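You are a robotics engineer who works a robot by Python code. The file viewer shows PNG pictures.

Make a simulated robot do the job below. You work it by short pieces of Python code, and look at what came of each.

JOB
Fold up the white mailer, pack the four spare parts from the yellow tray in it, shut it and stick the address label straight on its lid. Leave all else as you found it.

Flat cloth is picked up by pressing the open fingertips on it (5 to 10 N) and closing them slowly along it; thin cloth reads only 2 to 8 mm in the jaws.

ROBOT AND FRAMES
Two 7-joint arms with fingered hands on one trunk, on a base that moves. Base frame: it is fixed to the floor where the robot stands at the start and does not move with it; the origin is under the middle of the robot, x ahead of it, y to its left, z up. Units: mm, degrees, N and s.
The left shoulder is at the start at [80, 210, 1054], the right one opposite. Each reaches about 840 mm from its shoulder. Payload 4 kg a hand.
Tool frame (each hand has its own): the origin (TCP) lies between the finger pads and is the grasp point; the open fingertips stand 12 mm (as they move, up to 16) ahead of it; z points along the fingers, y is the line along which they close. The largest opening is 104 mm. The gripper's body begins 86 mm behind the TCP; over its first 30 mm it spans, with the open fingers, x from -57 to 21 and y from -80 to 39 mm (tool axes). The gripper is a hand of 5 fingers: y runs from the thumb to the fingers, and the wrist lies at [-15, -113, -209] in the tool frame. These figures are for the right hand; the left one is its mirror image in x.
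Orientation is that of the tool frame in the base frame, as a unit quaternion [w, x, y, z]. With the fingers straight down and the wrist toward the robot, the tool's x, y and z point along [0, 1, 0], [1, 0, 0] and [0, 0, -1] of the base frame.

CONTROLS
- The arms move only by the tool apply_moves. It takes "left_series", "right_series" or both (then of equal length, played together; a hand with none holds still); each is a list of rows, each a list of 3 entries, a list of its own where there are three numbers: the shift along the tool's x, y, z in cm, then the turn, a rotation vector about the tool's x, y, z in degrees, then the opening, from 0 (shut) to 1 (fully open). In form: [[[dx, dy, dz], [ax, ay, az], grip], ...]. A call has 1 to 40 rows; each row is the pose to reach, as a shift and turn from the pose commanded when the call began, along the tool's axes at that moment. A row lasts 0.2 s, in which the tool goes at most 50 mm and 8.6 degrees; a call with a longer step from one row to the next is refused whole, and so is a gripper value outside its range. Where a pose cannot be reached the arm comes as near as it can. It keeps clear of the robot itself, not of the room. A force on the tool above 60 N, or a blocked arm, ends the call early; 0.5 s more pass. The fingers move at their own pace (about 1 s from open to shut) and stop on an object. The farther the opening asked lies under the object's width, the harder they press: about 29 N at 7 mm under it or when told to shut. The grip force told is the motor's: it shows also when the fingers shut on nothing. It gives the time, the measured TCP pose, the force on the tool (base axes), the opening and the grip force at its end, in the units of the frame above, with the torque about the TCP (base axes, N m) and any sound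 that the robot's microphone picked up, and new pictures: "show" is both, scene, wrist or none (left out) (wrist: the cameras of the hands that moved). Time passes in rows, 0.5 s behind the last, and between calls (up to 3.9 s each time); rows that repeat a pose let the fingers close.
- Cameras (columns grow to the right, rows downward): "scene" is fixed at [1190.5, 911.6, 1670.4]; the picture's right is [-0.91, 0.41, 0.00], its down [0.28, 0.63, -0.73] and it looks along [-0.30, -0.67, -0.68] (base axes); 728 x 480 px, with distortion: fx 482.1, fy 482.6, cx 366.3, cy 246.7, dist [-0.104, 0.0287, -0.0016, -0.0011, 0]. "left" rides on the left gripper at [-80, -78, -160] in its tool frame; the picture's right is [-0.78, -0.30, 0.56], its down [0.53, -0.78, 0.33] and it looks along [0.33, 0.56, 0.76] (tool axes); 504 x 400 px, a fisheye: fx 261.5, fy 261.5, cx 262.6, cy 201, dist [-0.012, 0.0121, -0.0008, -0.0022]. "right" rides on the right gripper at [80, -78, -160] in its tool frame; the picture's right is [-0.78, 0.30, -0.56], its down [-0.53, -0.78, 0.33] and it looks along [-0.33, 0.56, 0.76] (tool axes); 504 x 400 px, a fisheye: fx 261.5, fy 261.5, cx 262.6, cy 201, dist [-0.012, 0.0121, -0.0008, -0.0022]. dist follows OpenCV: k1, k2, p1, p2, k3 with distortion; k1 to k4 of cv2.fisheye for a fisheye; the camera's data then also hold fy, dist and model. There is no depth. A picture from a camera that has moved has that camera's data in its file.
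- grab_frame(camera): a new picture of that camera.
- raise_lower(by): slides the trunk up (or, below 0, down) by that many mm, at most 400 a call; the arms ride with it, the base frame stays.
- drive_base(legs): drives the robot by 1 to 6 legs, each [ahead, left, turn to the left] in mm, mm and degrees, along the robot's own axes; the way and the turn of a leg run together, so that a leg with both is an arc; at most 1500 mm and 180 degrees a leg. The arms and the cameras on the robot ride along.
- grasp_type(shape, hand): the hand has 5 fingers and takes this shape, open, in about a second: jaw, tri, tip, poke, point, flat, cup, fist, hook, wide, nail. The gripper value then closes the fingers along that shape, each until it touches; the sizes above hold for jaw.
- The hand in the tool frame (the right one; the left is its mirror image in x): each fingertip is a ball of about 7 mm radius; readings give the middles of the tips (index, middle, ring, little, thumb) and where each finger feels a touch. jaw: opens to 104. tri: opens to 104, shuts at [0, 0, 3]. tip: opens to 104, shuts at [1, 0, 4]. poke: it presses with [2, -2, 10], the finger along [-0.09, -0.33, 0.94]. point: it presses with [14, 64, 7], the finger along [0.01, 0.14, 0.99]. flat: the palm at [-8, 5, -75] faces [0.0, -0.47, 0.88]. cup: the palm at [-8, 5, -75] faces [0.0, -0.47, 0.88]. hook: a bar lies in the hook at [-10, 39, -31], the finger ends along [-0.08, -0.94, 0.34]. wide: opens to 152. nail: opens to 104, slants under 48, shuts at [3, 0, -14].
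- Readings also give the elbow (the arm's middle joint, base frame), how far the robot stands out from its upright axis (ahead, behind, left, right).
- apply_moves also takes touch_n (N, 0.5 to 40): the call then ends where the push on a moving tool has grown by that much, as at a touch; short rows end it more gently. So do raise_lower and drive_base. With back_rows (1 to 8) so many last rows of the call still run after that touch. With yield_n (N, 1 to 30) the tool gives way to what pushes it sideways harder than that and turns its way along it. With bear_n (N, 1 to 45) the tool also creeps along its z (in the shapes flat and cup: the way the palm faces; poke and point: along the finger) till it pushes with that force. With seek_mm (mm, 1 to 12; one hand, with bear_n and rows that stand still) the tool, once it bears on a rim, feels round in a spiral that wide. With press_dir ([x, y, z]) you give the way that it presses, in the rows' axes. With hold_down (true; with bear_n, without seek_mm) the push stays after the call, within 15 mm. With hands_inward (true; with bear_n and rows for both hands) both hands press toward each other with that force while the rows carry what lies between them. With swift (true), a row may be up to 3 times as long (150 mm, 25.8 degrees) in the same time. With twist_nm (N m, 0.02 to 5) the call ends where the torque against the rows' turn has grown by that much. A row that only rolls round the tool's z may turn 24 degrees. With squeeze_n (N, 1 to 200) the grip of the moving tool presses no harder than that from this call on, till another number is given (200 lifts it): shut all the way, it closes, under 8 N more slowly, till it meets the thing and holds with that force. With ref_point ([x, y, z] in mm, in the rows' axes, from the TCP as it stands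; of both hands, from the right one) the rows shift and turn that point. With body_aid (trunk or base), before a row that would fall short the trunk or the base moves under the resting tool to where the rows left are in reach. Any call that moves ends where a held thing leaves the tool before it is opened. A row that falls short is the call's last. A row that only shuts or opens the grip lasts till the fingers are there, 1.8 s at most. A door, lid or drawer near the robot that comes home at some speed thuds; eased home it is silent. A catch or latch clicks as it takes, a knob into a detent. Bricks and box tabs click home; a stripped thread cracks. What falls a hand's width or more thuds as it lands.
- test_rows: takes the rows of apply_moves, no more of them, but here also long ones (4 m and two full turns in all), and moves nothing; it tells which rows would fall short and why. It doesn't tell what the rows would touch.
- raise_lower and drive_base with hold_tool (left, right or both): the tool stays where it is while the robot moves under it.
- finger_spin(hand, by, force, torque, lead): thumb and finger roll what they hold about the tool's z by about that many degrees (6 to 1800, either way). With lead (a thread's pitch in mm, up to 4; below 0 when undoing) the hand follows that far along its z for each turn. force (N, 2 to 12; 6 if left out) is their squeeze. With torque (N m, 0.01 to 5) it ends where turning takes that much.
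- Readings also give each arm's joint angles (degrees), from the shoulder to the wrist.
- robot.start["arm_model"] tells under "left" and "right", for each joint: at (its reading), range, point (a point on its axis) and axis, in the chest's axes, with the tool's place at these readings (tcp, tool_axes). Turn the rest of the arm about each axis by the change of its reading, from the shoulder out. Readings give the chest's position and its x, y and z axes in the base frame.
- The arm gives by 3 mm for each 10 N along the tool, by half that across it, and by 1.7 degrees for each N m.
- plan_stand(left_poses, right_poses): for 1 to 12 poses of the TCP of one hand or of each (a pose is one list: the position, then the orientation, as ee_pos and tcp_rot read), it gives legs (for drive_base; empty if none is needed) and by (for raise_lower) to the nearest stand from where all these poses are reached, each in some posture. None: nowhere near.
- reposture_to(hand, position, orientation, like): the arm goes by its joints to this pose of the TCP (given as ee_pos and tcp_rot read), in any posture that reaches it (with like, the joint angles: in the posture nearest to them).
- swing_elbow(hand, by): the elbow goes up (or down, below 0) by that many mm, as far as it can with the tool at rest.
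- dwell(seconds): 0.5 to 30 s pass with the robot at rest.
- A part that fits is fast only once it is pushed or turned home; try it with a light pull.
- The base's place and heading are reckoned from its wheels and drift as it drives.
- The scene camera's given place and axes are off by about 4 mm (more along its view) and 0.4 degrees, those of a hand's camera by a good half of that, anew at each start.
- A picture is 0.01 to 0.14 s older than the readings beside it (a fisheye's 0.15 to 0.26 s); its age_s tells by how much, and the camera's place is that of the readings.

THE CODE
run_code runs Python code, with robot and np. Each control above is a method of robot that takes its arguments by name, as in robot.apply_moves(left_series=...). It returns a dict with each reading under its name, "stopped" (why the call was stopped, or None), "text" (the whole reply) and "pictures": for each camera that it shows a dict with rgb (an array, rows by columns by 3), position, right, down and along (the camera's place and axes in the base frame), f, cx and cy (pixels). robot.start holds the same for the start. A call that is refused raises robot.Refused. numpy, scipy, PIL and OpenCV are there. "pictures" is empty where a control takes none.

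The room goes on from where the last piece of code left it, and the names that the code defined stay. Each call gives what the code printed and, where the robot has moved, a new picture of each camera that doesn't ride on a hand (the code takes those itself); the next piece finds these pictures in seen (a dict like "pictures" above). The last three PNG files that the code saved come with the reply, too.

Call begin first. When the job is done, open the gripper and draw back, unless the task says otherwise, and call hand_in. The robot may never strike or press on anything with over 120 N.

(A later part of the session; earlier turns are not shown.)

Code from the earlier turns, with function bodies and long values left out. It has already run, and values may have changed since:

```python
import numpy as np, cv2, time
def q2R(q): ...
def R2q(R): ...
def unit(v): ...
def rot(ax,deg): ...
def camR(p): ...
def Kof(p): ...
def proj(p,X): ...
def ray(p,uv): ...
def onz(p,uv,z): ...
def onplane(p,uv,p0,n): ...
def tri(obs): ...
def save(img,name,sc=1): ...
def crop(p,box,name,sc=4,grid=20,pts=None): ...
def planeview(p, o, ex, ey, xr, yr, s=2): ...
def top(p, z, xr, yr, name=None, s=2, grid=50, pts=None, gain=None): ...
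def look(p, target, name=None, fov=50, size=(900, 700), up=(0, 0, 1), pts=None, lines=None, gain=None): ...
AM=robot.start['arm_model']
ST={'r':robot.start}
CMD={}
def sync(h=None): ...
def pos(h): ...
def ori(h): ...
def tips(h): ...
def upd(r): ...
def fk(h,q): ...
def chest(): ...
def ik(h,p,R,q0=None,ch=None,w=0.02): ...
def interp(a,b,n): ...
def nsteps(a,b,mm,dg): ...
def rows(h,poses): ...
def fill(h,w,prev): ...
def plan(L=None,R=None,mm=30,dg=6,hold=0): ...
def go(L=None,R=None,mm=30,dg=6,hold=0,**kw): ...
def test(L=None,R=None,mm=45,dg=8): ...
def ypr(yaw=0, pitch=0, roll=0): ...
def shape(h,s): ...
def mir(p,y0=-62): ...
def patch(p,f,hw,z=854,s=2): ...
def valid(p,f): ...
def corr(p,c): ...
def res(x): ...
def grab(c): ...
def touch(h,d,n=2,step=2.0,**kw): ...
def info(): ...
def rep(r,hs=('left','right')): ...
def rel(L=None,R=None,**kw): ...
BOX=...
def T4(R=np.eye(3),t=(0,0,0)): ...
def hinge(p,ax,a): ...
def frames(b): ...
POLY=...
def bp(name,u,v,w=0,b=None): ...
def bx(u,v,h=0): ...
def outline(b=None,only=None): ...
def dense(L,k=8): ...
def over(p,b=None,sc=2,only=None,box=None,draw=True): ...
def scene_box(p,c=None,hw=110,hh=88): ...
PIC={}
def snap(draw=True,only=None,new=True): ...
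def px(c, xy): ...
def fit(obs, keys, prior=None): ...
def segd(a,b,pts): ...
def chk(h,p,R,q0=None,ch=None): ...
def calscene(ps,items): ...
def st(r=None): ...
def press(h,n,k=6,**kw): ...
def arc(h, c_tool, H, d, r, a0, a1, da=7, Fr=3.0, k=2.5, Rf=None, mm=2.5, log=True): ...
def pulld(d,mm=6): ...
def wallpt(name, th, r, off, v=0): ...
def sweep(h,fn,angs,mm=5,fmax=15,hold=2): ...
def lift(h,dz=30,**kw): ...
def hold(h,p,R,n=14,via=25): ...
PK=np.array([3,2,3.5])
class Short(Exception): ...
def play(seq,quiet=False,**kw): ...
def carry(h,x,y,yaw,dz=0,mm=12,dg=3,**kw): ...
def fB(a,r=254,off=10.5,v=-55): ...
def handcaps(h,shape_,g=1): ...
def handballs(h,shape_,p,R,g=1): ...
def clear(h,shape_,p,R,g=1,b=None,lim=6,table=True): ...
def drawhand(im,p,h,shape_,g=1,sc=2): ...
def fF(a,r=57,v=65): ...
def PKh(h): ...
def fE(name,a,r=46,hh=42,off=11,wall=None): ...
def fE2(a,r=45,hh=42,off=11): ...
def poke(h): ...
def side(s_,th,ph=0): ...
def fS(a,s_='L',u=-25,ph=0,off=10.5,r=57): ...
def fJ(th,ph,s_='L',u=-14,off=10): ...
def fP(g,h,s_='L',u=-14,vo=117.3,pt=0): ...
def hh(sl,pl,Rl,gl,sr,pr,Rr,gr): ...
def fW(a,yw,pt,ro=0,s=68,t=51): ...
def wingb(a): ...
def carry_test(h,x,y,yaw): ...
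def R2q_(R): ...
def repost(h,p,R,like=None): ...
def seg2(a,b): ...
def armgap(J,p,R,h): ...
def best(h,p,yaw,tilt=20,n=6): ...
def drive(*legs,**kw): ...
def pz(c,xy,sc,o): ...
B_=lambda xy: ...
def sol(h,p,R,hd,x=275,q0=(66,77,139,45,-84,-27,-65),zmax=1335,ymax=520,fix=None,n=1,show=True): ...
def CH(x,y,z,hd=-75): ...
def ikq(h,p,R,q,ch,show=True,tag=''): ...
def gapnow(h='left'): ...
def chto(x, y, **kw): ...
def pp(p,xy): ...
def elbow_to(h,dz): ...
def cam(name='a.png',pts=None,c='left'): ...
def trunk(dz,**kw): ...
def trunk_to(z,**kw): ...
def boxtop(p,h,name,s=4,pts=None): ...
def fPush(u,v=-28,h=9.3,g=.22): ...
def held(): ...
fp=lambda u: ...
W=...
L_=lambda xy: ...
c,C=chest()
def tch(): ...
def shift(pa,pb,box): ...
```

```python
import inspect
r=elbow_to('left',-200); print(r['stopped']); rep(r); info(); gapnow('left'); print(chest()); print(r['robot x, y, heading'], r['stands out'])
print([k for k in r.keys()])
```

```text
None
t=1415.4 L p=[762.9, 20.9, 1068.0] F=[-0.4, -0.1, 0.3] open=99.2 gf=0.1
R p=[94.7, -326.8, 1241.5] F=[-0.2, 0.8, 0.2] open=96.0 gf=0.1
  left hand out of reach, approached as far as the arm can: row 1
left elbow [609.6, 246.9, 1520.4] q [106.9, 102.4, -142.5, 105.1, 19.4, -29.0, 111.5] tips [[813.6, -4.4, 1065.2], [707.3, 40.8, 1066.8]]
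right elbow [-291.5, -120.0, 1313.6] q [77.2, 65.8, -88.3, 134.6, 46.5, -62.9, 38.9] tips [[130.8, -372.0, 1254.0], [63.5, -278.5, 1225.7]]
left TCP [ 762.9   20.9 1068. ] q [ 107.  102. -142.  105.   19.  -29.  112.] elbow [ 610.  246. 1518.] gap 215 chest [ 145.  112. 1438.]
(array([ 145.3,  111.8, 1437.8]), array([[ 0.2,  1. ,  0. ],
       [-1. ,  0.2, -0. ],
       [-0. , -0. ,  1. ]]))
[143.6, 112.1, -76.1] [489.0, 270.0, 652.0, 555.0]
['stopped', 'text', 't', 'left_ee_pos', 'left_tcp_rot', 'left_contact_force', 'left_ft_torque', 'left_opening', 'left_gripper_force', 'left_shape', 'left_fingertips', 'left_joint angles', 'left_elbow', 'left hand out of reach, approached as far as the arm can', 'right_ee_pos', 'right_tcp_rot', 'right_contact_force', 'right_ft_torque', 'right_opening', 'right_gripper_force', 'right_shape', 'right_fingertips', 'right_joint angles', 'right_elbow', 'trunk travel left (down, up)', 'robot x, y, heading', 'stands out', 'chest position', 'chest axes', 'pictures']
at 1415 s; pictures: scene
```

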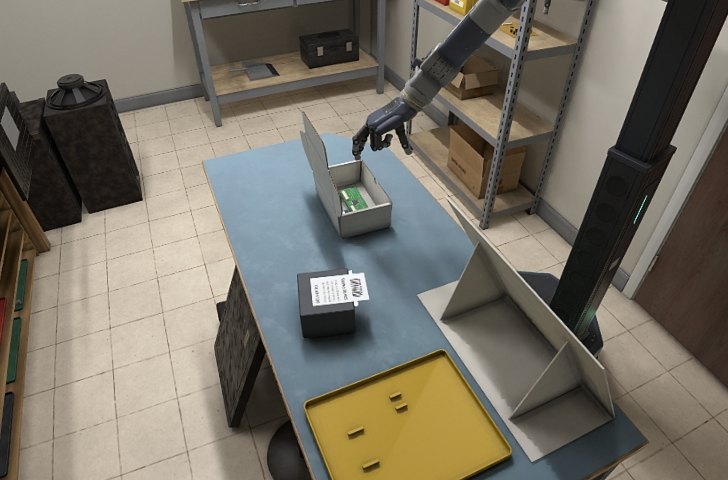

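```python
print(ST['r']['trunk travel left (down, up)'], AM['left']['range'])
p=pos('left'); R=ori('left'); print(R.round(2))
for d in [(0,0,60),(0,-60,0),(30,-80,30),(-60,0,0),(-60,-60,30),(60,0,0),(0,0,-30),(-100,-150,50)]:
    print(d); 
    try: print(test(L=[(p+np.array(d),R)]))
    except Exception as e: print('E',e)
```

```text
[-813.0, 27.0] [[-107.0, 107.0], [-66.0, 124.0], [-147.0, 147.0], [2.0, 147.0], [-164.0, 164.0], [-115.0, 115.0], [-172.0, 172.0]]
[[ 0.3  0.9  0. ]
 [ 0.9 -0.3  0. ]
 [ 0.   0.  -1. ]]
(0, 0, 60)
left hand would fall short: row 1, 2 (row 1: the arm would meet the robot's body; short by 30.0 mm and 0.0 degrees; another posture of the arm reaches the last pose; with body_aid the robot looks for a place from which the rows are in reach)
left fingertips at the last pose, as now bent (base frame): [[814.0, -4.0, 1124.0], [821.0, 12.0, 1123.0], [763.0, 48.0, 1182.0], [766.0, 60.0, 1189.0], [706.0, 41.0, 1126.0]]
{'stopped': None, 'text': "left hand would fall short: row 1, 2 (row 1: the arm would meet the robot's body; short by 30.0 mm and 0.0 degrees; another posture of the arm reaches the last pose; with body_aid the robot looks for a place from which the rows are in reach)\nleft fingertips at the last pose, as now bent (base frame): [[814.0, -4.0, 1124.0], [821.0, 12.0, 1123.0], [763.0, 48.0, 1182.0], [766.0, 60.0, 1189.0], [706.0, 41.0, 1126.0]]", 'left hand would fall short': "row 1, 2 (row 1: the arm would meet the robot's body; short by 30.0 mm and 0.0 degrees; another posture of the arm reaches the last pose; with body_aid the robot looks for a place from which the rows are in reach)", 'left fingertips at the last pose, as now bent (base frame)': [[814.0, -4.0, 1124.0], [821.0, 12.0, 1123.0], [763.0, 48.0, 1182.0], [766.0, 60.0, 1189.0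], [706.0, 41.0, 1126.0]], 'pictures': {}}
(0, -60, 0)
every row is in reach
left fingertips at the last pose, as now bent (base frame): [[814.0, -64.0, 1065.0], [821.0, -48.0, 1064.0], [763.0, -12.0, 1122.0], [766.0, 0.0, 1129.0], [706.0, -19.0, 1066.0]]
{'stopped': None, 'text': 'every row is in reach\nleft fingertips at the last pose, as now bent (base frame): [[814.0, -64.0, 1065.0], [821.0, -48.0, 1064.0], [763.0, -12.0, 1122.0], [766.0, 0.0, 1129.0], [706.0, -19.0, 1066.0]]', 'every row is in reach': '', 'left fingertips at the last pose, as now bent (base frame)': [[814.0, -64.0, 1065.0], [821.0, -48.0, 1064.0], [763.0, -12.0, 1122.0], [766.0, 0.0, 1129.0], [706.0, -19.0, 1066.0]], 'pictures': {}}
(30, -80, 30)
every row is in reach
left fingertips at the last pose, as now bent (base frame): [[844.0, -84.0, 1095.0], [851.0, -68.0, 1094.0], [793.0, -32.0, 1152.0], [796.0, -20.0, 1159.0], [736.0, -39.0, 1096.0]]
{'stopped': None, 'text': 'every row is in reach\nleft fingertips at the last pose, as now bent (base frame): [[844.0, -84.0, 1095.0], [851.0, -68.0, 1094.0], [793.0, -32.0, 1152.0], [796.0, -20.0, 1159.0], [736.0, -39.0, 1096.0]]', 'every row is in reach': '', 'left fingertips at the last pose, as now bent (base frame)': [[844.0, -84.0, 1095.0], [851.0, -68.0, 1094.0], [793.0, -32.0, 1152.0], [796.0, -20.0, 1159.0], [736.0, -39.0, 1096.0]], 'pictures': {}}
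(-60, 0, 0)
left hand would fall short: row 1, 2 (row 1: the arm would meet the robot's body; short by 30.0 mm and 0.0 degrees; another posture of the arm reaches the last pose; with body_aid the robot looks for a place from which the rows are in reach)
left fingertips at the last pose, as now bent (base frame): [[754.0, -4.0, 1064.0], [761.0, 11.0, 1063.0], [703.0, 48.0, 1122.0], [706.0, 59.0, 1129.0], [646.0, 41.0, 1066.0]]
{'stopped': None, 'text': "left hand would fall short: row 1, 2 (row 1: the arm would meet the robot's body; short by 30.0 mm and 0.0 degrees; another posture of the arm reaches the last pose; with body_aid the robot looks for a place from which the rows are in reach)\nleft fingertips at the last pose, as now bent (base frame): [[754.0, -4.0, 1064.0], [761.0, 11.0, 1063.0], [703.0, 48.0, 1122.0], [706.0, 59.0, 1129.0], [646.0, 41.0, 1066.0]]", 'left hand would fall short': "row 1, 2 (row 1: the arm would meet the robot's body; short by 30.0 mm and 0.0 degrees; another posture of the arm reaches the last pose; with body_aid the robot looks for a place from which the rows are in reach)", 'left fingertips at the last pose, as now bent (base frame)': [[754.0, -4.0, 1064.0], [761.0, 11.0, 1063.0], [703.0, 48.0, 1122.0], [706.0, 59.0, 1129.0], [646.0, 41.0, 1066.0]], 'pictures': {}}
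(-60, -60, 30)
every row is in reach
left fingertips at the last pose, as now bent (base frame): [[754.0, -64.0, 1094.0], [761.0, -49.0, 1093.0], [703.0, -12.0, 1152.0], [706.0, -1.0, 1159.0], [646.0, -19.0, 1096.0]]
{'stopped': None, 'text': 'every row is in reach\nleft fingertips at the last pose, as now bent (base frame): [[754.0, -64.0, 1094.0], [761.0, -49.0, 1093.0], [703.0, -12.0, 1152.0], [706.0, -1.0, 1159.0], [646.0, -19.0, 1096.0]]', 'every row is in reach': '', 'left fingertips at the last pose, as now bent (base frame)': [[754.0, -64.0, 1094.0], [761.0, -49.0, 1093.0], [703.0, -12.0, 1152.0], [706.0, -1.0, 1159.0], [646.0, -19.0, 1096.0]], 'pictures': {}}
(60, 0, 0)
every row is in reach
left fingertips at the last pose, as now bent (base frame): [[874.0, -4.0, 1065.0], [881.0, 12.0, 1064.0], [823.0, 48.0, 1122.0], [826.0, 60.0, 1129.0], [766.0, 41.0, 1066.0]]
{'stopped': None, 'text': 'every row is in reach\nleft fingertips at the last pose, as now bent (base frame): [[874.0, -4.0, 1065.0], [881.0, 12.0, 1064.0], [823.0, 48.0, 1122.0], [826.0, 60.0, 1129.0], [766.0, 41.0, 1066.0]]', 'every row is in reach': '', 'left fingertips at the last pose, as now bent (base frame)': [[874.0, -4.0, 1065.0], [881.0, 12.0, 1064.0], [823.0, 48.0, 1122.0], [826.0, 60.0, 1129.0], [766.0, 41.0, 1066.0]], 'pictures': {}}
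(0, 0, -30)
every row is in reach
left fingertips at the last pose, as now bent (base frame): [[814.0, -4.0, 1034.0], [821.0, 11.0, 1033.0], [763.0, 48.0, 1092.0], [766.0, 59.0, 1099.0], [706.0, 41.0, 1036.0]]
{'stopped': None, 'text': 'every row is in reach\nleft fingertips at the last pose, as now bent (base frame): [[814.0, -4.0, 1034.0], [821.0, 11.0, 1033.0], [763.0, 48.0, 1092.0], [766.0, 59.0, 1099.0], [706.0, 41.0, 1036.0]]', 'every row is in reach': '', 'left fingertips at the last pose, as now bent (base frame)': [[814.0, -4.0, 1034.0], [821.0, 11.0, 1033.0], [763.0, 48.0, 1092.0], [766.0, 59.0, 1099.0], [706.0, 41.0, 1036.0]], 'pictures': {}}
(-100, -150, 50)
every row is in reach
left fingertips at the last pose, as now bent (base frame): [[714.0, -154.0, 1114.0], [721.0, -139.0, 1113.0], [663.0, -102.0, 1172.0], [666.0, -91.0, 1179.0], [606.0, -109.0, 1116.0]]
{'stopped': None, 'text': 'every row is in reach\nleft fingertips at the last pose, as now bent (base frame): [[714.0, -154.0, 1114.0], [721.0, -139.0, 1113.0], [663.0, -102.0, 1172.0], [666.0, -91.0, 1179.0], [606.0, -109.0, 1116.0]]', 'every row is in reach': '', 'left fingertips at the last pose, as now bent (base frame)': [[714.0, -154.0, 1114.0], [721.0, -139.0, 1113.0], [663.0, -102.0, 1172.0], [666.0, -91.0, 1179.0], [606.0, -109.0, 1116.0]], 'pictures': {}}
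at 1418 s; pictures: scene
```

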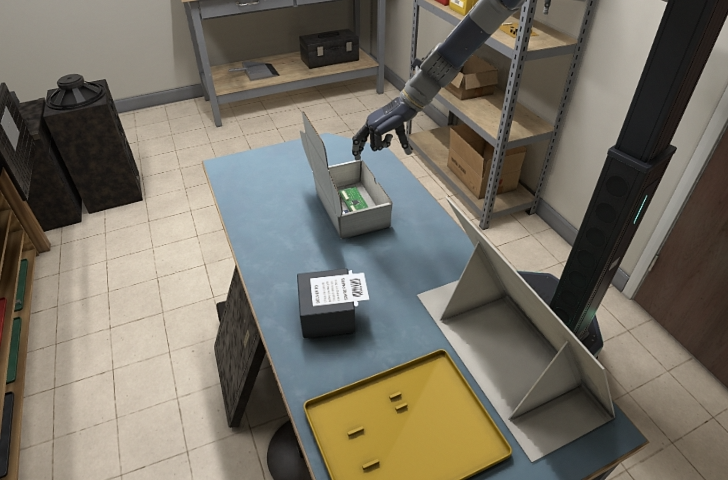

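```python
p=pos('left'); R=ori('left')
r=go(L=[(p+[-100,-150,50],R)],mm=25)
r=go(L=[((560,-220,1160),ypr(-50,10))],mm=25)
r=elbow_to('left',-200); rep(r,['left']); info()
```

```text
t=1421.6 L p=[661.5, -129.1, 1115.5] F=[0.5, 0.7, -0.2] open=99.2 gf=0.1
t=1423.9 L p=[559.9, -220.3, 1159.3] F=[-0.8, 0.1, 0.6] open=99.2 gf=0.0
t=1425.5 L p=[560.2, -219.9, 1159.7] F=[0.3, 0.3, -0.1] open=99.2 gf=0.1
left elbow [631.9, 160.7, 1312.6] q [87.8, 64.8, -104.7, 127.4, 17.1, -77.0, 71.4] tips [[590.2, -267.5, 1166.7], [523.7, -174.9, 1148.2]]
right elbow [-292.2, -122.7, 1311.7] q [77.1, 66.0, -87.8, 134.8, 46.9, -63.1, 39.1] tips [[129.1, -371.2, 1253.5], [61.8, -277.7, 1225.2]]
at 1425 s; pictures: scene
```

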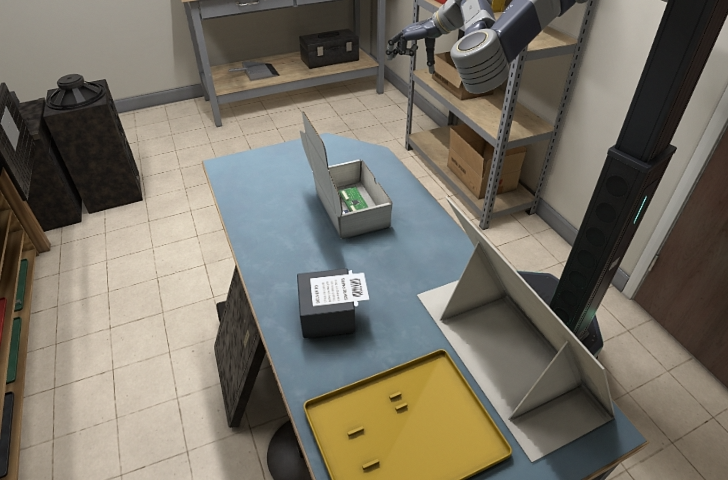

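```python
c,C=chest(); hd=ST['r']['robot x, y, heading'][2]
p=c+rot([0,0,1],hd)@np.array([450,240,-230.])
r=go(L=[(p,ypr(hd-5,35))],mm=25)
shape('left','jaw'); info()
r=drive([0,0,-3-hd]); info()
```

```text
t=1429.3 L p=[485.5, -265.9, 1204.7] F=[0.1, 0.2, 0.4] open=99.2 gf=0.1
left elbow [608.9, 216.4, 1308.9] q [100.5, 62.8, -119.5, 131.5, -10.3, -37.2, 67.0] tips [[487.5, -315.7, 1233.7], [479.1, -218.2, 1170.5]]
right elbow [-292.2, -122.7, 1311.7] q [77.0, 66.0, -87.8, 134.8, 46.9, -63.1, 39.0] tips [[129.1, -371.4, 1253.4], [61.8, -277.9, 1225.1]]
[143.3, 112.5, -3.2] [511.0, 270.0, 551.0, 556.0] None None
left elbow [181.9, 588.2, 1311.3] q [100.6, 62.8, -119.5, 131.5, -10.3, -37.1, 67.0] tips [[654.6, 317.6, 1234.3], [559.6, 336.5, 1170.3]]
right elbow [238.6, -374.8, 1316.0] q [77.0, 66.0, -87.8, 134.8, 46.9, -63.2, 39.1] tips [[604.9, -41.5, 1253.3], [496.0, -78.5, 1224.7]]
at 1434 s; pictures: scene
```

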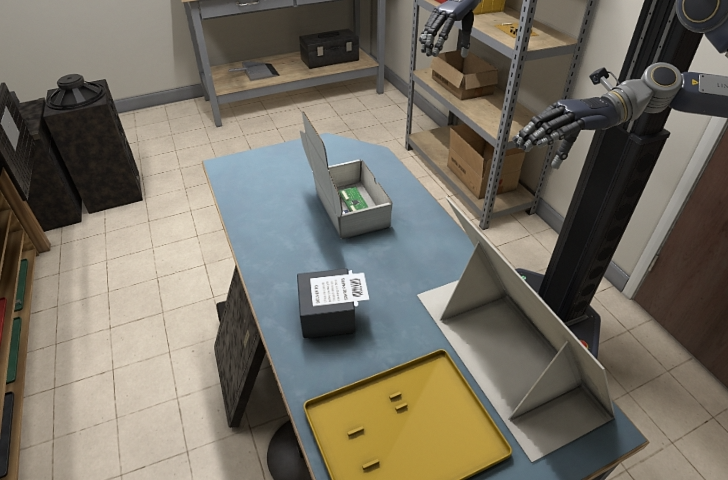

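```python
r=chto(245,-75); info(); print(chest())
snap()
```

```text
[243.5, -69.8, -3.1] [512.0, 270.0, 549.0, 558.0] None None
left elbow [277.6, 397.0, 1309.3] q [100.5, 62.8, -119.5, 131.5, -10.3, -37.2, 67.0] tips [[753.7, 130.1, 1235.0], [658.6, 149.2, 1171.3]]
right elbow [339.6, -561.4, 1310.6] q [77.1, 66.0, -87.8, 134.8, 46.9, -63.1, 39.0] tips [[702.5, -231.0, 1253.7], [593.4, -267.8, 1225.4]]
(array([ 244.6,  -74.7, 1437.8]), array([[ 1. ,  0.1,  0. ],
       [-0.1,  1. , -0. ],
       [-0. ,  0. ,  1. ]]))
at 1438 s; pictures: scene, a.png, b.png, c.png
```

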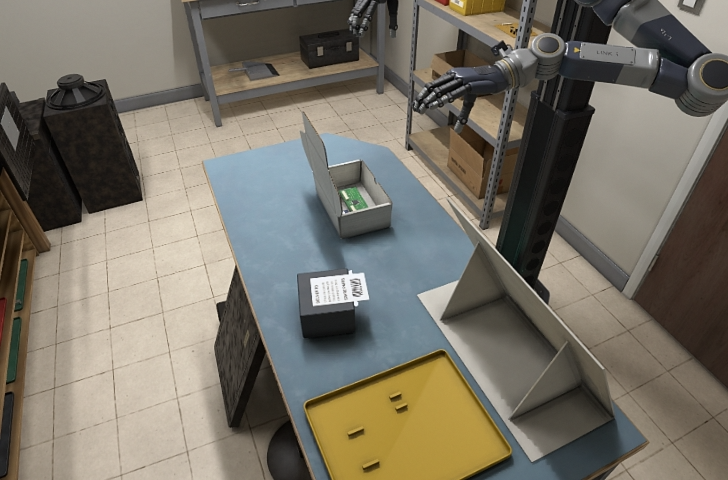

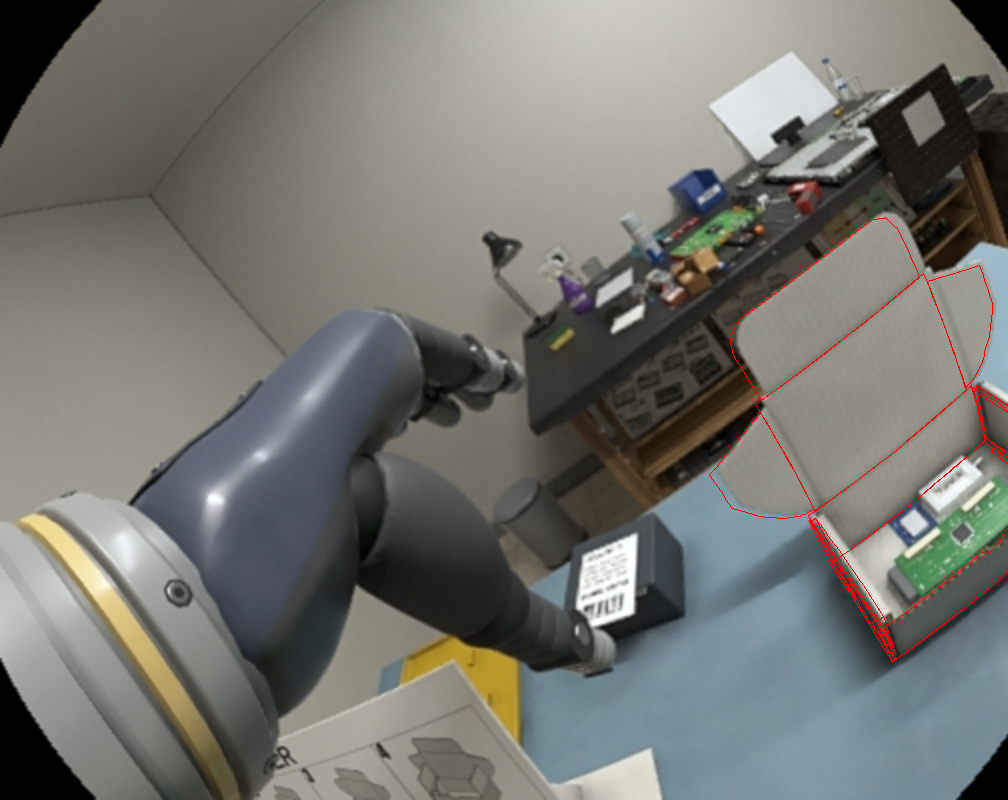

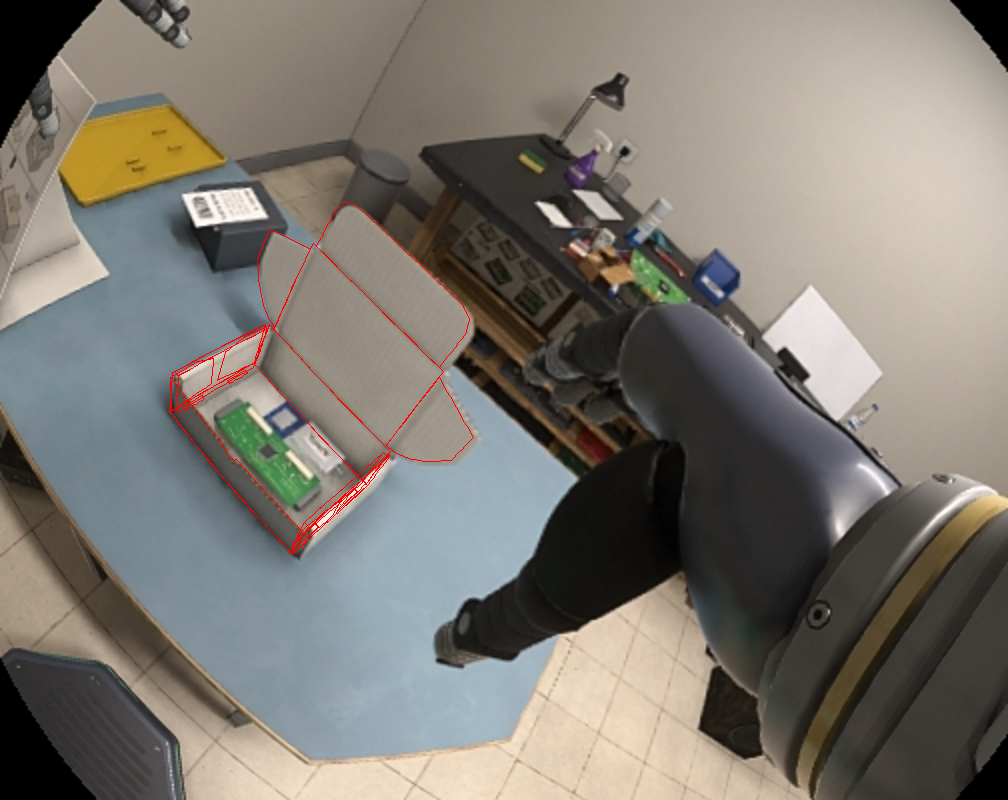

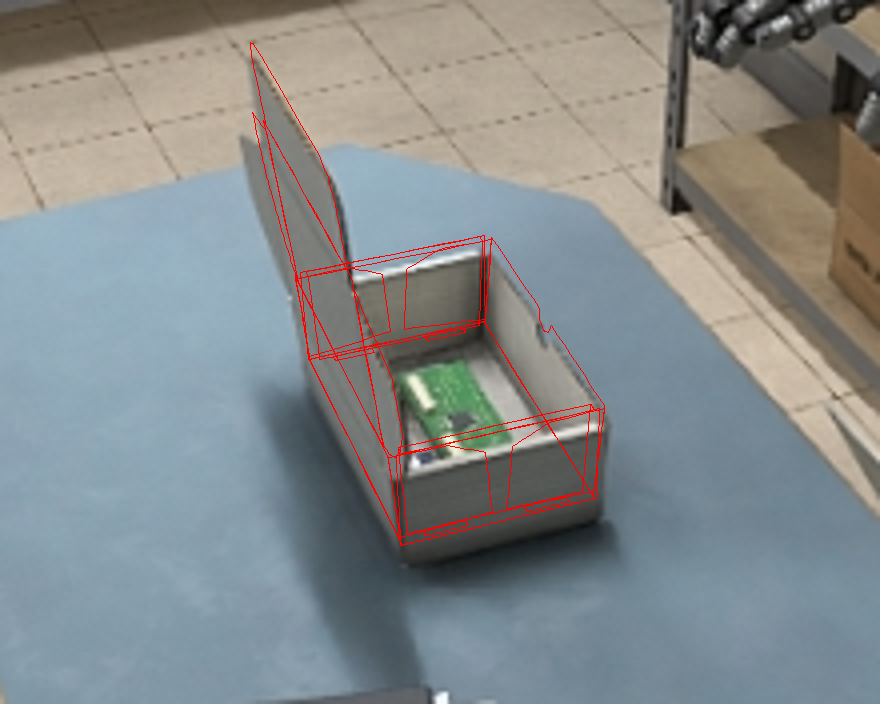

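```python
r=trunk_to(1300,hold_tool='both'); print(chest()[0]); info(); gapnow('left')
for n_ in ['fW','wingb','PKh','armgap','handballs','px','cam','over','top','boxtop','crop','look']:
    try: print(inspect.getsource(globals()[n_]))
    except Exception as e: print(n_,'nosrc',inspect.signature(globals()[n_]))
print(bp('WR',230,-150,0),bp('WR',230,-150,10),bp('LID',268,0,0),bp('LID',268,0,10),bp('T',335,0,0))
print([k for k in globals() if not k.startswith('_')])
```

```text
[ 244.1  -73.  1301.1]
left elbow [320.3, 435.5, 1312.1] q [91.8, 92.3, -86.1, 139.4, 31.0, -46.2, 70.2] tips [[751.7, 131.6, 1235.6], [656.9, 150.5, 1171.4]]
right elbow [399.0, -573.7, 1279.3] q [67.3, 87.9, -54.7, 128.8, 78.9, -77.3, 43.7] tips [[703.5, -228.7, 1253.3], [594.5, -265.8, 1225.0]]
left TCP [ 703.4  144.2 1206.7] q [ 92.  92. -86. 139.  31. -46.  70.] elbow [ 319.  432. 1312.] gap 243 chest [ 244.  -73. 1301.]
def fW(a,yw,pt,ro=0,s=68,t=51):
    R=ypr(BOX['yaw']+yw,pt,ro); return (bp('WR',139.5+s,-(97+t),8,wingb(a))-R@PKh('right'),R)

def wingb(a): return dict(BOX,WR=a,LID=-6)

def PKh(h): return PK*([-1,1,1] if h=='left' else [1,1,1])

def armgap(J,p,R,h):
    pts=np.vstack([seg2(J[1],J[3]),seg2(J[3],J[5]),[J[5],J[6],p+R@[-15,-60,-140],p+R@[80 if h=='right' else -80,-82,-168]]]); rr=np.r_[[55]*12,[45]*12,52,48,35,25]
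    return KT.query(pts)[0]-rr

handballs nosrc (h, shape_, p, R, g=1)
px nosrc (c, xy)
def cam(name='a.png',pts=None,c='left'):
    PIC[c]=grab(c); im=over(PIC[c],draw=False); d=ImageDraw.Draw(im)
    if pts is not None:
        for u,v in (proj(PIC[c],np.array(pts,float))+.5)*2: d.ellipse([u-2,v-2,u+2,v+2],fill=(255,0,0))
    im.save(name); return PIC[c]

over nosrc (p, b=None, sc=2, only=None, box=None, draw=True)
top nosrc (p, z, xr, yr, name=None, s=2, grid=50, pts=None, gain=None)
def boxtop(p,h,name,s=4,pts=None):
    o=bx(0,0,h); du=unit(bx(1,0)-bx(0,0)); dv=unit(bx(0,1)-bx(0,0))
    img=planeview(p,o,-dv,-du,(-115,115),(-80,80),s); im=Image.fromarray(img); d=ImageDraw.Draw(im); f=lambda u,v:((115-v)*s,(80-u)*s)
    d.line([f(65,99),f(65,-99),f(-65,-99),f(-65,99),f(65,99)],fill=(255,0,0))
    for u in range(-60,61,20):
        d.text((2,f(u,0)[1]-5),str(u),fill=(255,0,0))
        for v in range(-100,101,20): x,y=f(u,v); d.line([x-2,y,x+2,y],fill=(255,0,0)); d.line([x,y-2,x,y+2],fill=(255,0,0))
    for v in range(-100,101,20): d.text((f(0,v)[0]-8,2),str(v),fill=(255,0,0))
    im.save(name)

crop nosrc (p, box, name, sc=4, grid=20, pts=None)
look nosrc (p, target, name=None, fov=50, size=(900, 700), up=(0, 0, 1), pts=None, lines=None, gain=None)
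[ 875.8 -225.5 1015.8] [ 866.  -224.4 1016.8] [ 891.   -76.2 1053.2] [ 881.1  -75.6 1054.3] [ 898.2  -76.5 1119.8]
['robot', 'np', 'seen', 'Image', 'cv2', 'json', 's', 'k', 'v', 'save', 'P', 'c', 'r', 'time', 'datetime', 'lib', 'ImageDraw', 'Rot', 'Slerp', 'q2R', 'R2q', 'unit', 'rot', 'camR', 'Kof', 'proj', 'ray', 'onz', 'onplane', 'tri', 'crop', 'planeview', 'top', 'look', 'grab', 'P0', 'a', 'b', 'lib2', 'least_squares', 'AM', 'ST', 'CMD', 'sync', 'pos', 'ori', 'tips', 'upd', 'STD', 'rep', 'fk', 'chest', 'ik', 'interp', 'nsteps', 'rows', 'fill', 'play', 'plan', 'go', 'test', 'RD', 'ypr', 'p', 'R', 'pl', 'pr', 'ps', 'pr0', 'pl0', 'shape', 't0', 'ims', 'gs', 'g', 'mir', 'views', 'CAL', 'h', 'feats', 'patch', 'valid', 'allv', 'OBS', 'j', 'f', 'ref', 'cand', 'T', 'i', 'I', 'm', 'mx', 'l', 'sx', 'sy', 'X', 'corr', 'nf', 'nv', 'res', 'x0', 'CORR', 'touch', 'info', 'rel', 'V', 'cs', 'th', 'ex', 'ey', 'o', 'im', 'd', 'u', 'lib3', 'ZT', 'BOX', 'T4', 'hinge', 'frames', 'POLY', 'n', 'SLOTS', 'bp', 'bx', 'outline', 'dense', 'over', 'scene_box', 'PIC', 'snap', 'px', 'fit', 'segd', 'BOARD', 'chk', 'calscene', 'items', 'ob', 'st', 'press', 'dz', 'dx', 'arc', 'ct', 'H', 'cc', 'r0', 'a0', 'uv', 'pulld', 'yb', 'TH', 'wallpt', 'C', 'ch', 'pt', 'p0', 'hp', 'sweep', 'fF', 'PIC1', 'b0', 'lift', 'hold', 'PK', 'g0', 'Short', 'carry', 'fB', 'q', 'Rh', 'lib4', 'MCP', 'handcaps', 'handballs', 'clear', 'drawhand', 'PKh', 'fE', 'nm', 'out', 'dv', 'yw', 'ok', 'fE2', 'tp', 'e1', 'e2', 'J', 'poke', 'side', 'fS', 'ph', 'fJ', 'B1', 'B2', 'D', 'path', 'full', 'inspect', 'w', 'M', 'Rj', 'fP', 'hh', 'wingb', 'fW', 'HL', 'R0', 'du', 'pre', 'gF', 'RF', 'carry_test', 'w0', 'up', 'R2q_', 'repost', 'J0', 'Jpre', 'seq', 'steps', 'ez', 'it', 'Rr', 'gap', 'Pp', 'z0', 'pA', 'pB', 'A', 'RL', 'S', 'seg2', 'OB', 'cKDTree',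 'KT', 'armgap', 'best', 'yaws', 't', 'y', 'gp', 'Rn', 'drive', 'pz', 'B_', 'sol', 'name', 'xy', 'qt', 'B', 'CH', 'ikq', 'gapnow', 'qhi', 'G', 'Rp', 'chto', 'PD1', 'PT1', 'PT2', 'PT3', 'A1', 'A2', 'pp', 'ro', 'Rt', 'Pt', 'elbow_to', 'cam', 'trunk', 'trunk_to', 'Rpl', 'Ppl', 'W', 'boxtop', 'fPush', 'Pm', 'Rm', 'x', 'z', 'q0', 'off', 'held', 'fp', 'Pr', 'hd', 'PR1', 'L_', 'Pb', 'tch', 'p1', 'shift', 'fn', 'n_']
at 1443 s; pictures: scene
```

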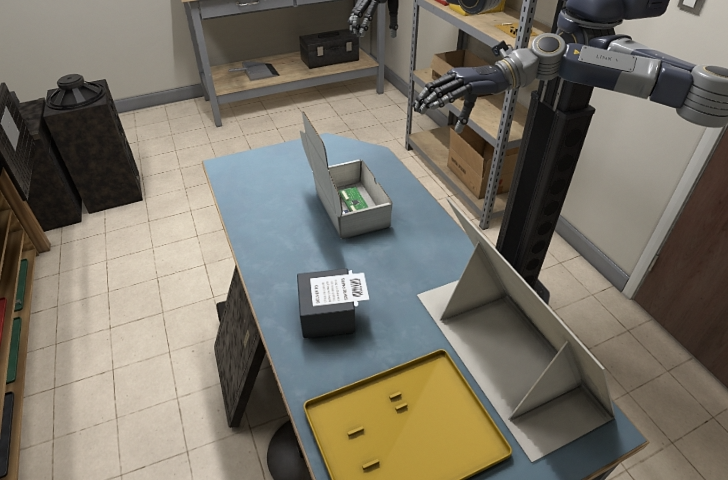

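```python
L_=[((730,90,1070),ypr(-15,20))]; R_=[((730,-225,1070),ypr(10,20))]
t=test(L=L_,R=R_)
r=go(L=L_,R=R_,mm=25,hold=2); r=trunk_to(1250,hold_tool='both'); info(); gapnow('left'); snap()
```

```text
every row is in reach
left fingertips at the last pose, as now bent (base frame): [[782.0, 69.0, 1085.0], [788.0, 85.0, 1085.0], [791.0, 100.0, 1088.0], [786.0, 118.0, 1106.0], [677.0, 103.0, 1047.0]]
right fingertips at the last pose, as now bent (base frame): [[784.0, -209.0, 1088.0], [787.0, -226.0, 1087.0], [788.0, -243.0, 1091.0], [783.0, -259.0, 1108.0], [674.0, -234.0, 1049.0]]
t=1446.8 L p=[728.5, 88.9, 1069.5] F=[-0.11, -0.25, -0.1]m open=97.1 gf=0.1
R p=[729.3, -224.8, 1069.3] F=[0.37, 0.27, -0.14]m open=96.0 gf=0.0
left elbow [428.8, 419.5, 1259.7] q [70.8, 91.1, -97.5, 127.7, 35.0, -49.2, 67.5] tips [[780.6, 68.7, 1084.6], [676.1, 102.9, 1047.5]]
right elbow [440.0, -538.1, 1152.0] q [55.8, 70.5, -85.9, 124.2, 30.2, -68.9, 55.9] tips [[784.2, -209.3, 1086.4], [674.8, -234.8, 1048.5]]
left TCP [ 728.7   88.8 1069.5] q [ 71.  91. -98. 128.  35. -49.  68.] elbow [ 428.  418. 1262.] gap 178 chest [ 245.  -72. 1253.]
at 1448 s; pictures: scene, a.png, b.png, c.png
```

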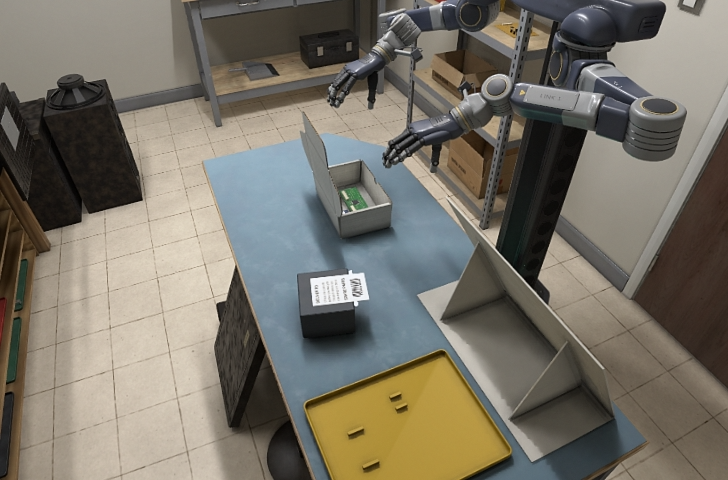

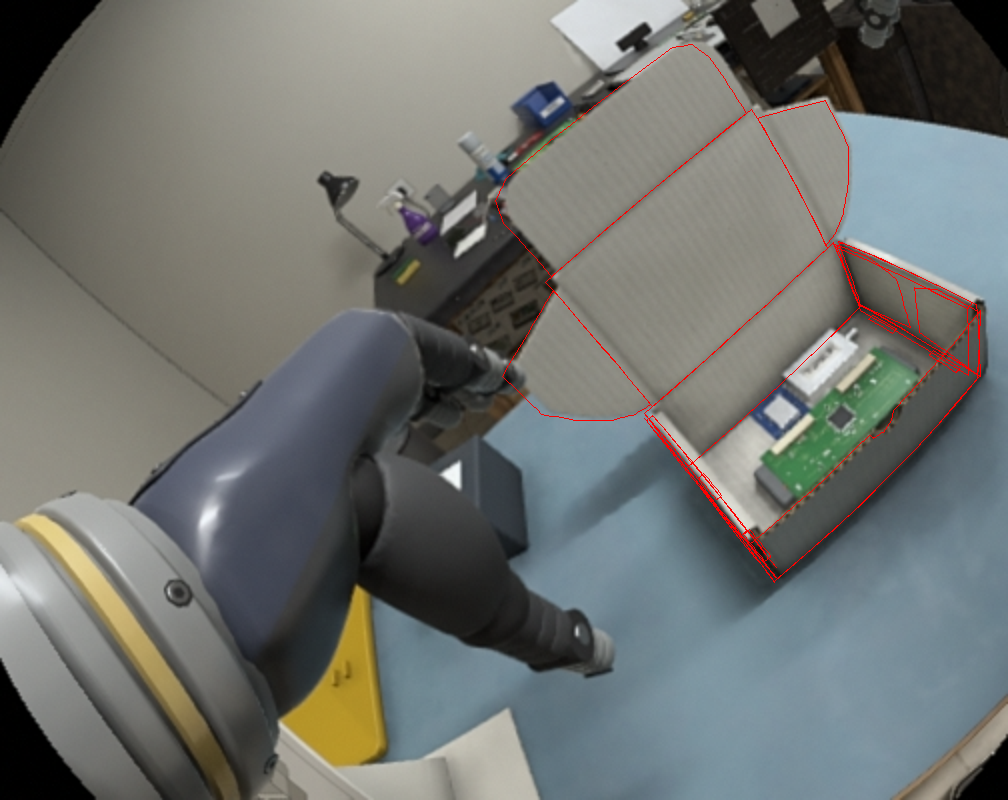

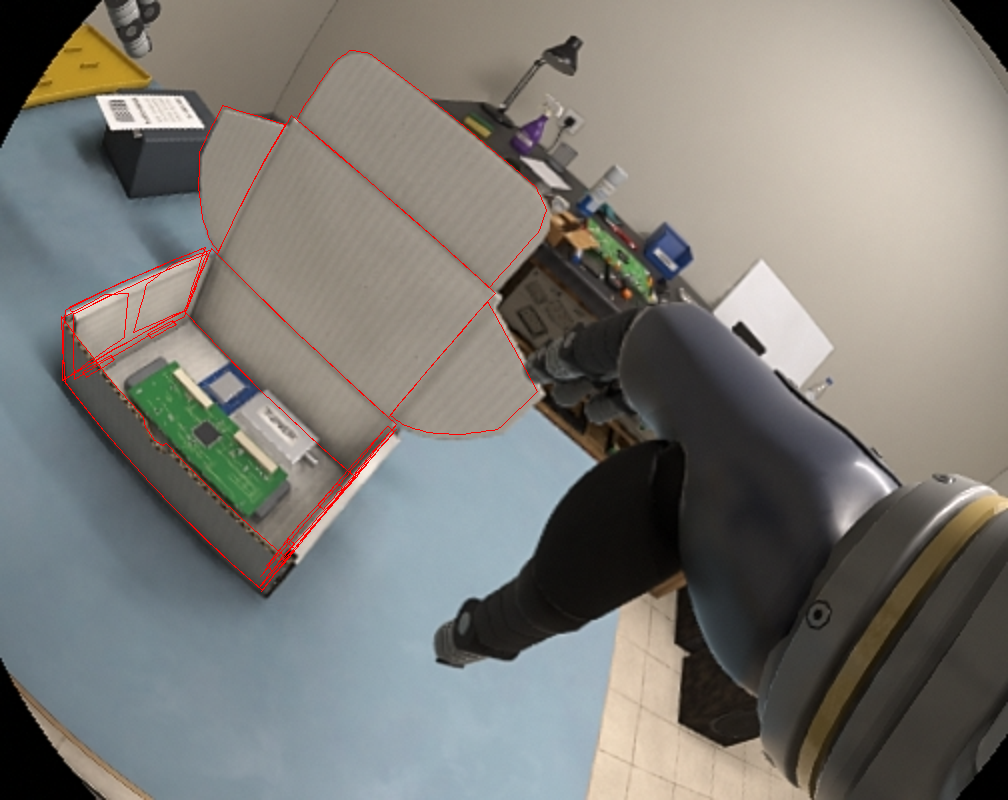

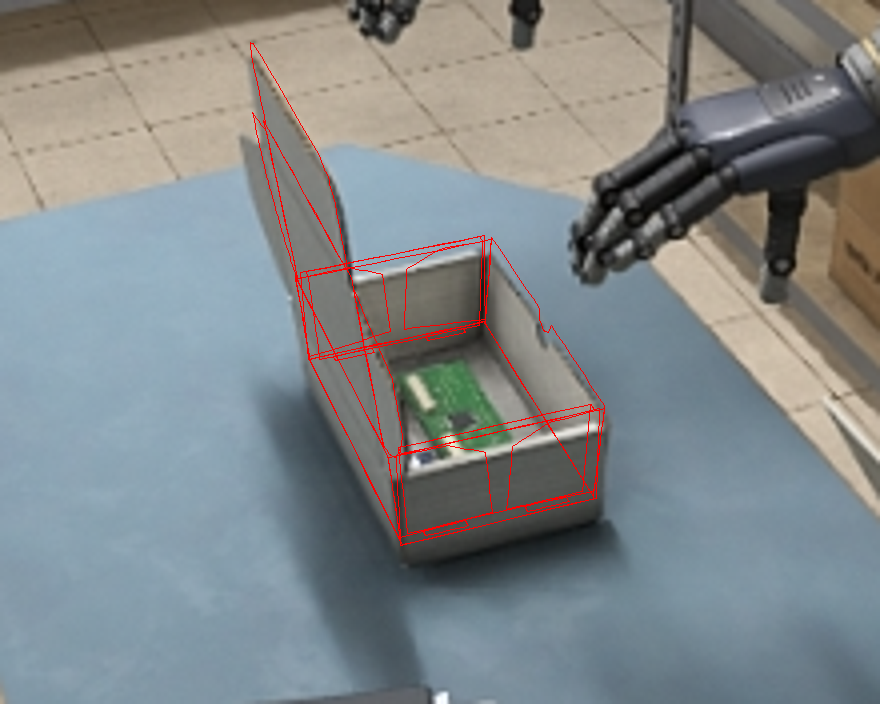

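```python
for k in ['WR','WL','T','LID','F']: print(k,np.round(POLY[k],1).tolist())
look(PIC['left'],bp('LID',204,0),'a.png',fov=60,pts=None)
look(PIC['right'],bp('LID',204,0),'b.png',fov=60,pts=None)
BOX['y']-=2.5
snap(new=False)
```

```text
WR [[142.0, -97.0], [145.0, -111.0], [154.0, -126.0], [172.0, -144.0], [197.0, -160.5], [239.0, -160.5], [260.0, -97.0]]
WL [[142.0, 97.0], [145.0, 111.0], [154.0, 126.0], [172.0, 144.0], [197.0, 160.5], [239.0, 160.5], [260.0, 97.0]]
T [[268.0, 91.5], [315.0, 91.5], [329.0, 86.0], [335.0, 72.0], [335.0, -72.0], [329.0, -86.0], [315.0, -91.5], [268.0, -91.5]]
LID [[139.5, 97.0], [268.0, 97.0], [268.0, -97.0], [139.5, -97.0]]
F [[-66.5, 105.0], [-139.5, 105.0], [-139.5, 11.0], [-132.0, 8.0], [-128.5, 0.0], [-132.0, -8.0], [-139.5, -11.0], [-139.5, -105.0], [-66.5, -105.0]]
at 1448 s; pictures: a.png, b.png, c.png
```

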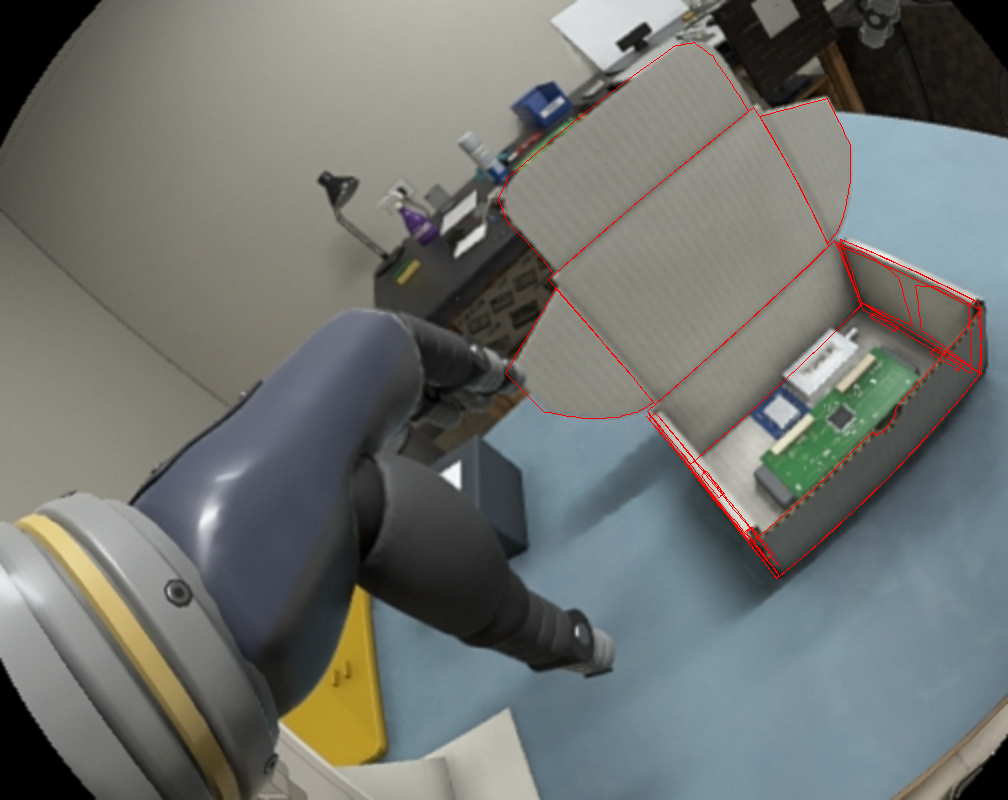

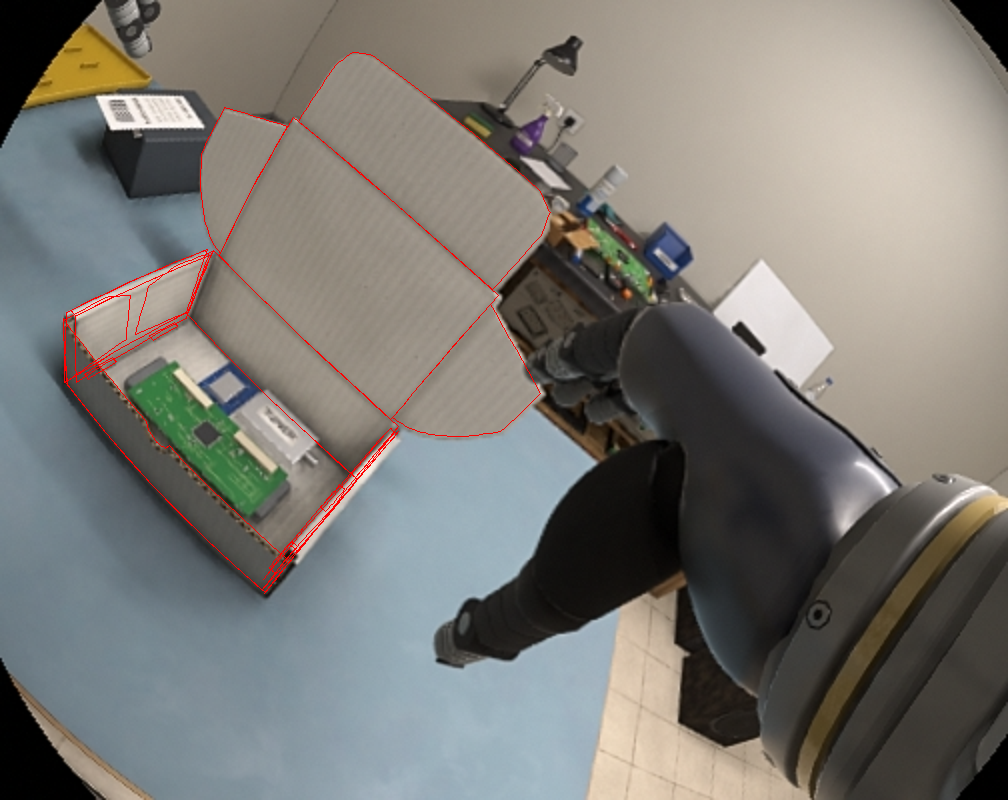

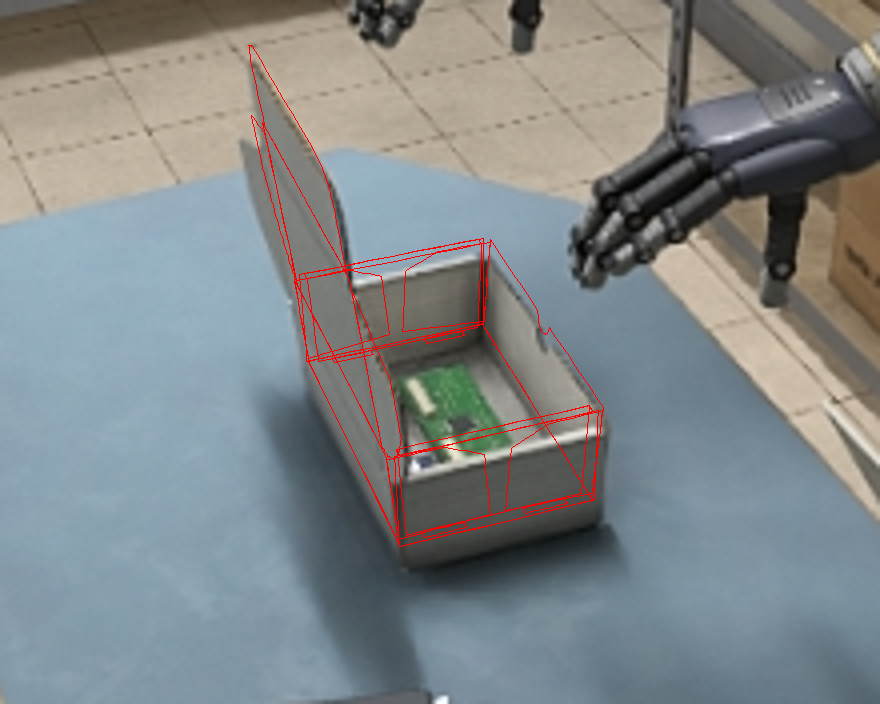

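```python
BOX['y']=-73.5; BOX['WR']=-2
print(PK, clear('right','poke',*fW(0,75,30)))
def fWi(h,a,yw,pt,ro=0,s=86,t=50,lid=None):
    sg=-1 if h=='right' else 1; k='WR' if h=='right' else 'WL'
    b=dict(BOX); b[k]=a
    if lid is not None: b['LID']=lid
    R=ypr(BOX['yaw']-sg*yw,pt,-sg*ro); return (bp(k,139.5+s,sg*(97+t),-8.3,b)-R@PKh(h),R),b
for a in [0,30,60,90,125]:
    for yw,pt,ro in [(75,30,0),(60,30,0),(40,30,0),(40,15,0),(20,25,0),(75,45,0),(50,45,0),(0,30,0)]:
        (p,R),b=fWi('right',a,yw,pt,ro,lid=2)
        print(a,yw,pt,ro,clear('right','poke',p,R,1,b,lim=12))
```

```text
[3.  2.  3.5] m1-WR:-6 m2-WR:-3 i2-WR:-3 i1-WR:-1 m0-WR:0 i0-WR:4
0 75 30 0 i1-WR:-4 i2-WR:-3 m1-WR:12
0 60 30 0 i1-WR:-4 i2-WR:-4 m1-WR:10 m2-WR:10
0 40 30 0 i1-WR:-5 i2-WR:-5 m1-WR:7 m2-WR:8
0 40 15 0 i2-WR:-2 i1-WR:-2 m1-WR:10 m2-WR:11
0 20 25 0 i1-WR:-4 i2-WR:-4 m1-WR:7 m2-WR:8
0 75 45 0 i1-WR:-5 i2-WR:-4 m1-WR:10 m2-WR:11
0 50 45 0 i1-WR:-7 i2-WR:-7 m1-WR:6 m2-WR:7
0 0 30 0 i1-WR:-6 i2-WR:-5 m1-WR:7 m2-WR:7
30 75 30 0 i1-WR:-2 i2-WR:-1
30 60 30 0 i1-WR:-3 i2-WR:-2
30 40 30 0 i1-WR:-4 i2-WR:-3 m1-WR:11 m2-WR:12
30 40 15 0 i1-WR:-2 i2-WR:-2 t1-WR:10 t2-WR:12
30 20 25 0 i1-WR:-4 i2-WR:-3 m1-WR:9 m2-WR:10
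30 75 45 0 i2-WR:-1 i1-WR:-1
30 50 45 0 i1-WR:-4 i2-WR:-3 m1-WR:11 m2-WR:12
30 0 30 0 i1-WR:-5 i2-WR:-5 m1-WR:7 m2-WR:7
60 75 30 0 i2-WR:-1 i1-WR:-0
60 60 30 0 i2-WR:-1 i1-WR:-1
60 40 30 0 i1-WR:-2 i2-WR:-1
60 40 15 0 i1-WR:-3 i2-WR:-2
60 20 25 0 i1-WR:-3 i2-WR:-2
60 75 45 0 i2-WR:-1 i1-WR:3
60 50 45 0 i2-WR:-1 i1-WR:0
60 0 30 0 i1-WR:-4 i2-WR:-3 m1-WR:10 m2-WR:10
90 75 30 0 i2-WR:-1 i1-WR:1 m1-WR:11
90 60 30 0 i2-WR:-1 i1-WR:1
90 40 30 0 i2-WR:-1 i1-WR:-0
90 40 15 0 i1-WR:-3 i2-WR:-2 m0-WR:7 m1-WR:8
90 20 25 0 i1-WR:-1 i2-WR:-1
90 75 45 0 i2-WR:-1 i1-WR:5
90 50 45 0 i2-WR:-1 i1-WR:4
90 0 30 0 i1-WR:-2 i2-WR:-2
125 75 30 0 l0-T:-2 i2-WR:-1 l1-T:-1 i1-WR:1 l1-LID:5 r1-WR:6 l0-LID:6 m1-WR:6 r0-T:9 r2-WR:9 m2-WR:9 r1-T:10 l1-WR:10 r0-LID:10 l2-LID:10 l2-WR:11 r1-LID:11 palm-T:12
125 60 30 0 i2-WR:-1 i1-WR:1 m1-WR:9 l0-T:10 l1-T:11 r1-WR:11 r0-T:11 l0-LID:11
125 40 30 0 i2-WR:-1 i1-WR:1 m1-WR:11
125 40 15 0 i1-WR:-3 i2-WR:-3 m1-WR:7 r0-T:8 r0-LID:9 r0-WR:9 r1-T:9 m0-WR:9 r1-LID:10 r1-WR:10 m2-WR:11 l0-T:11
125 20 25 0 i2-WR:-1 i1-WR:-0 m0-WR:12 m1-WR:12
125 75 45 0 i2-WR:-1 i1-WR:5 l0-LID:9 r1-WR:9 l1-LID:10 m1-WR:10 l0-T:11 r0-WR:11 l1-T:12
125 50 45 0 i2-WR:-1 i1-WR:6
125 0 30 0 i2-WR:-1 i1-WR:0
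at 1448 s; pictures: none, as the robot has not moved
```

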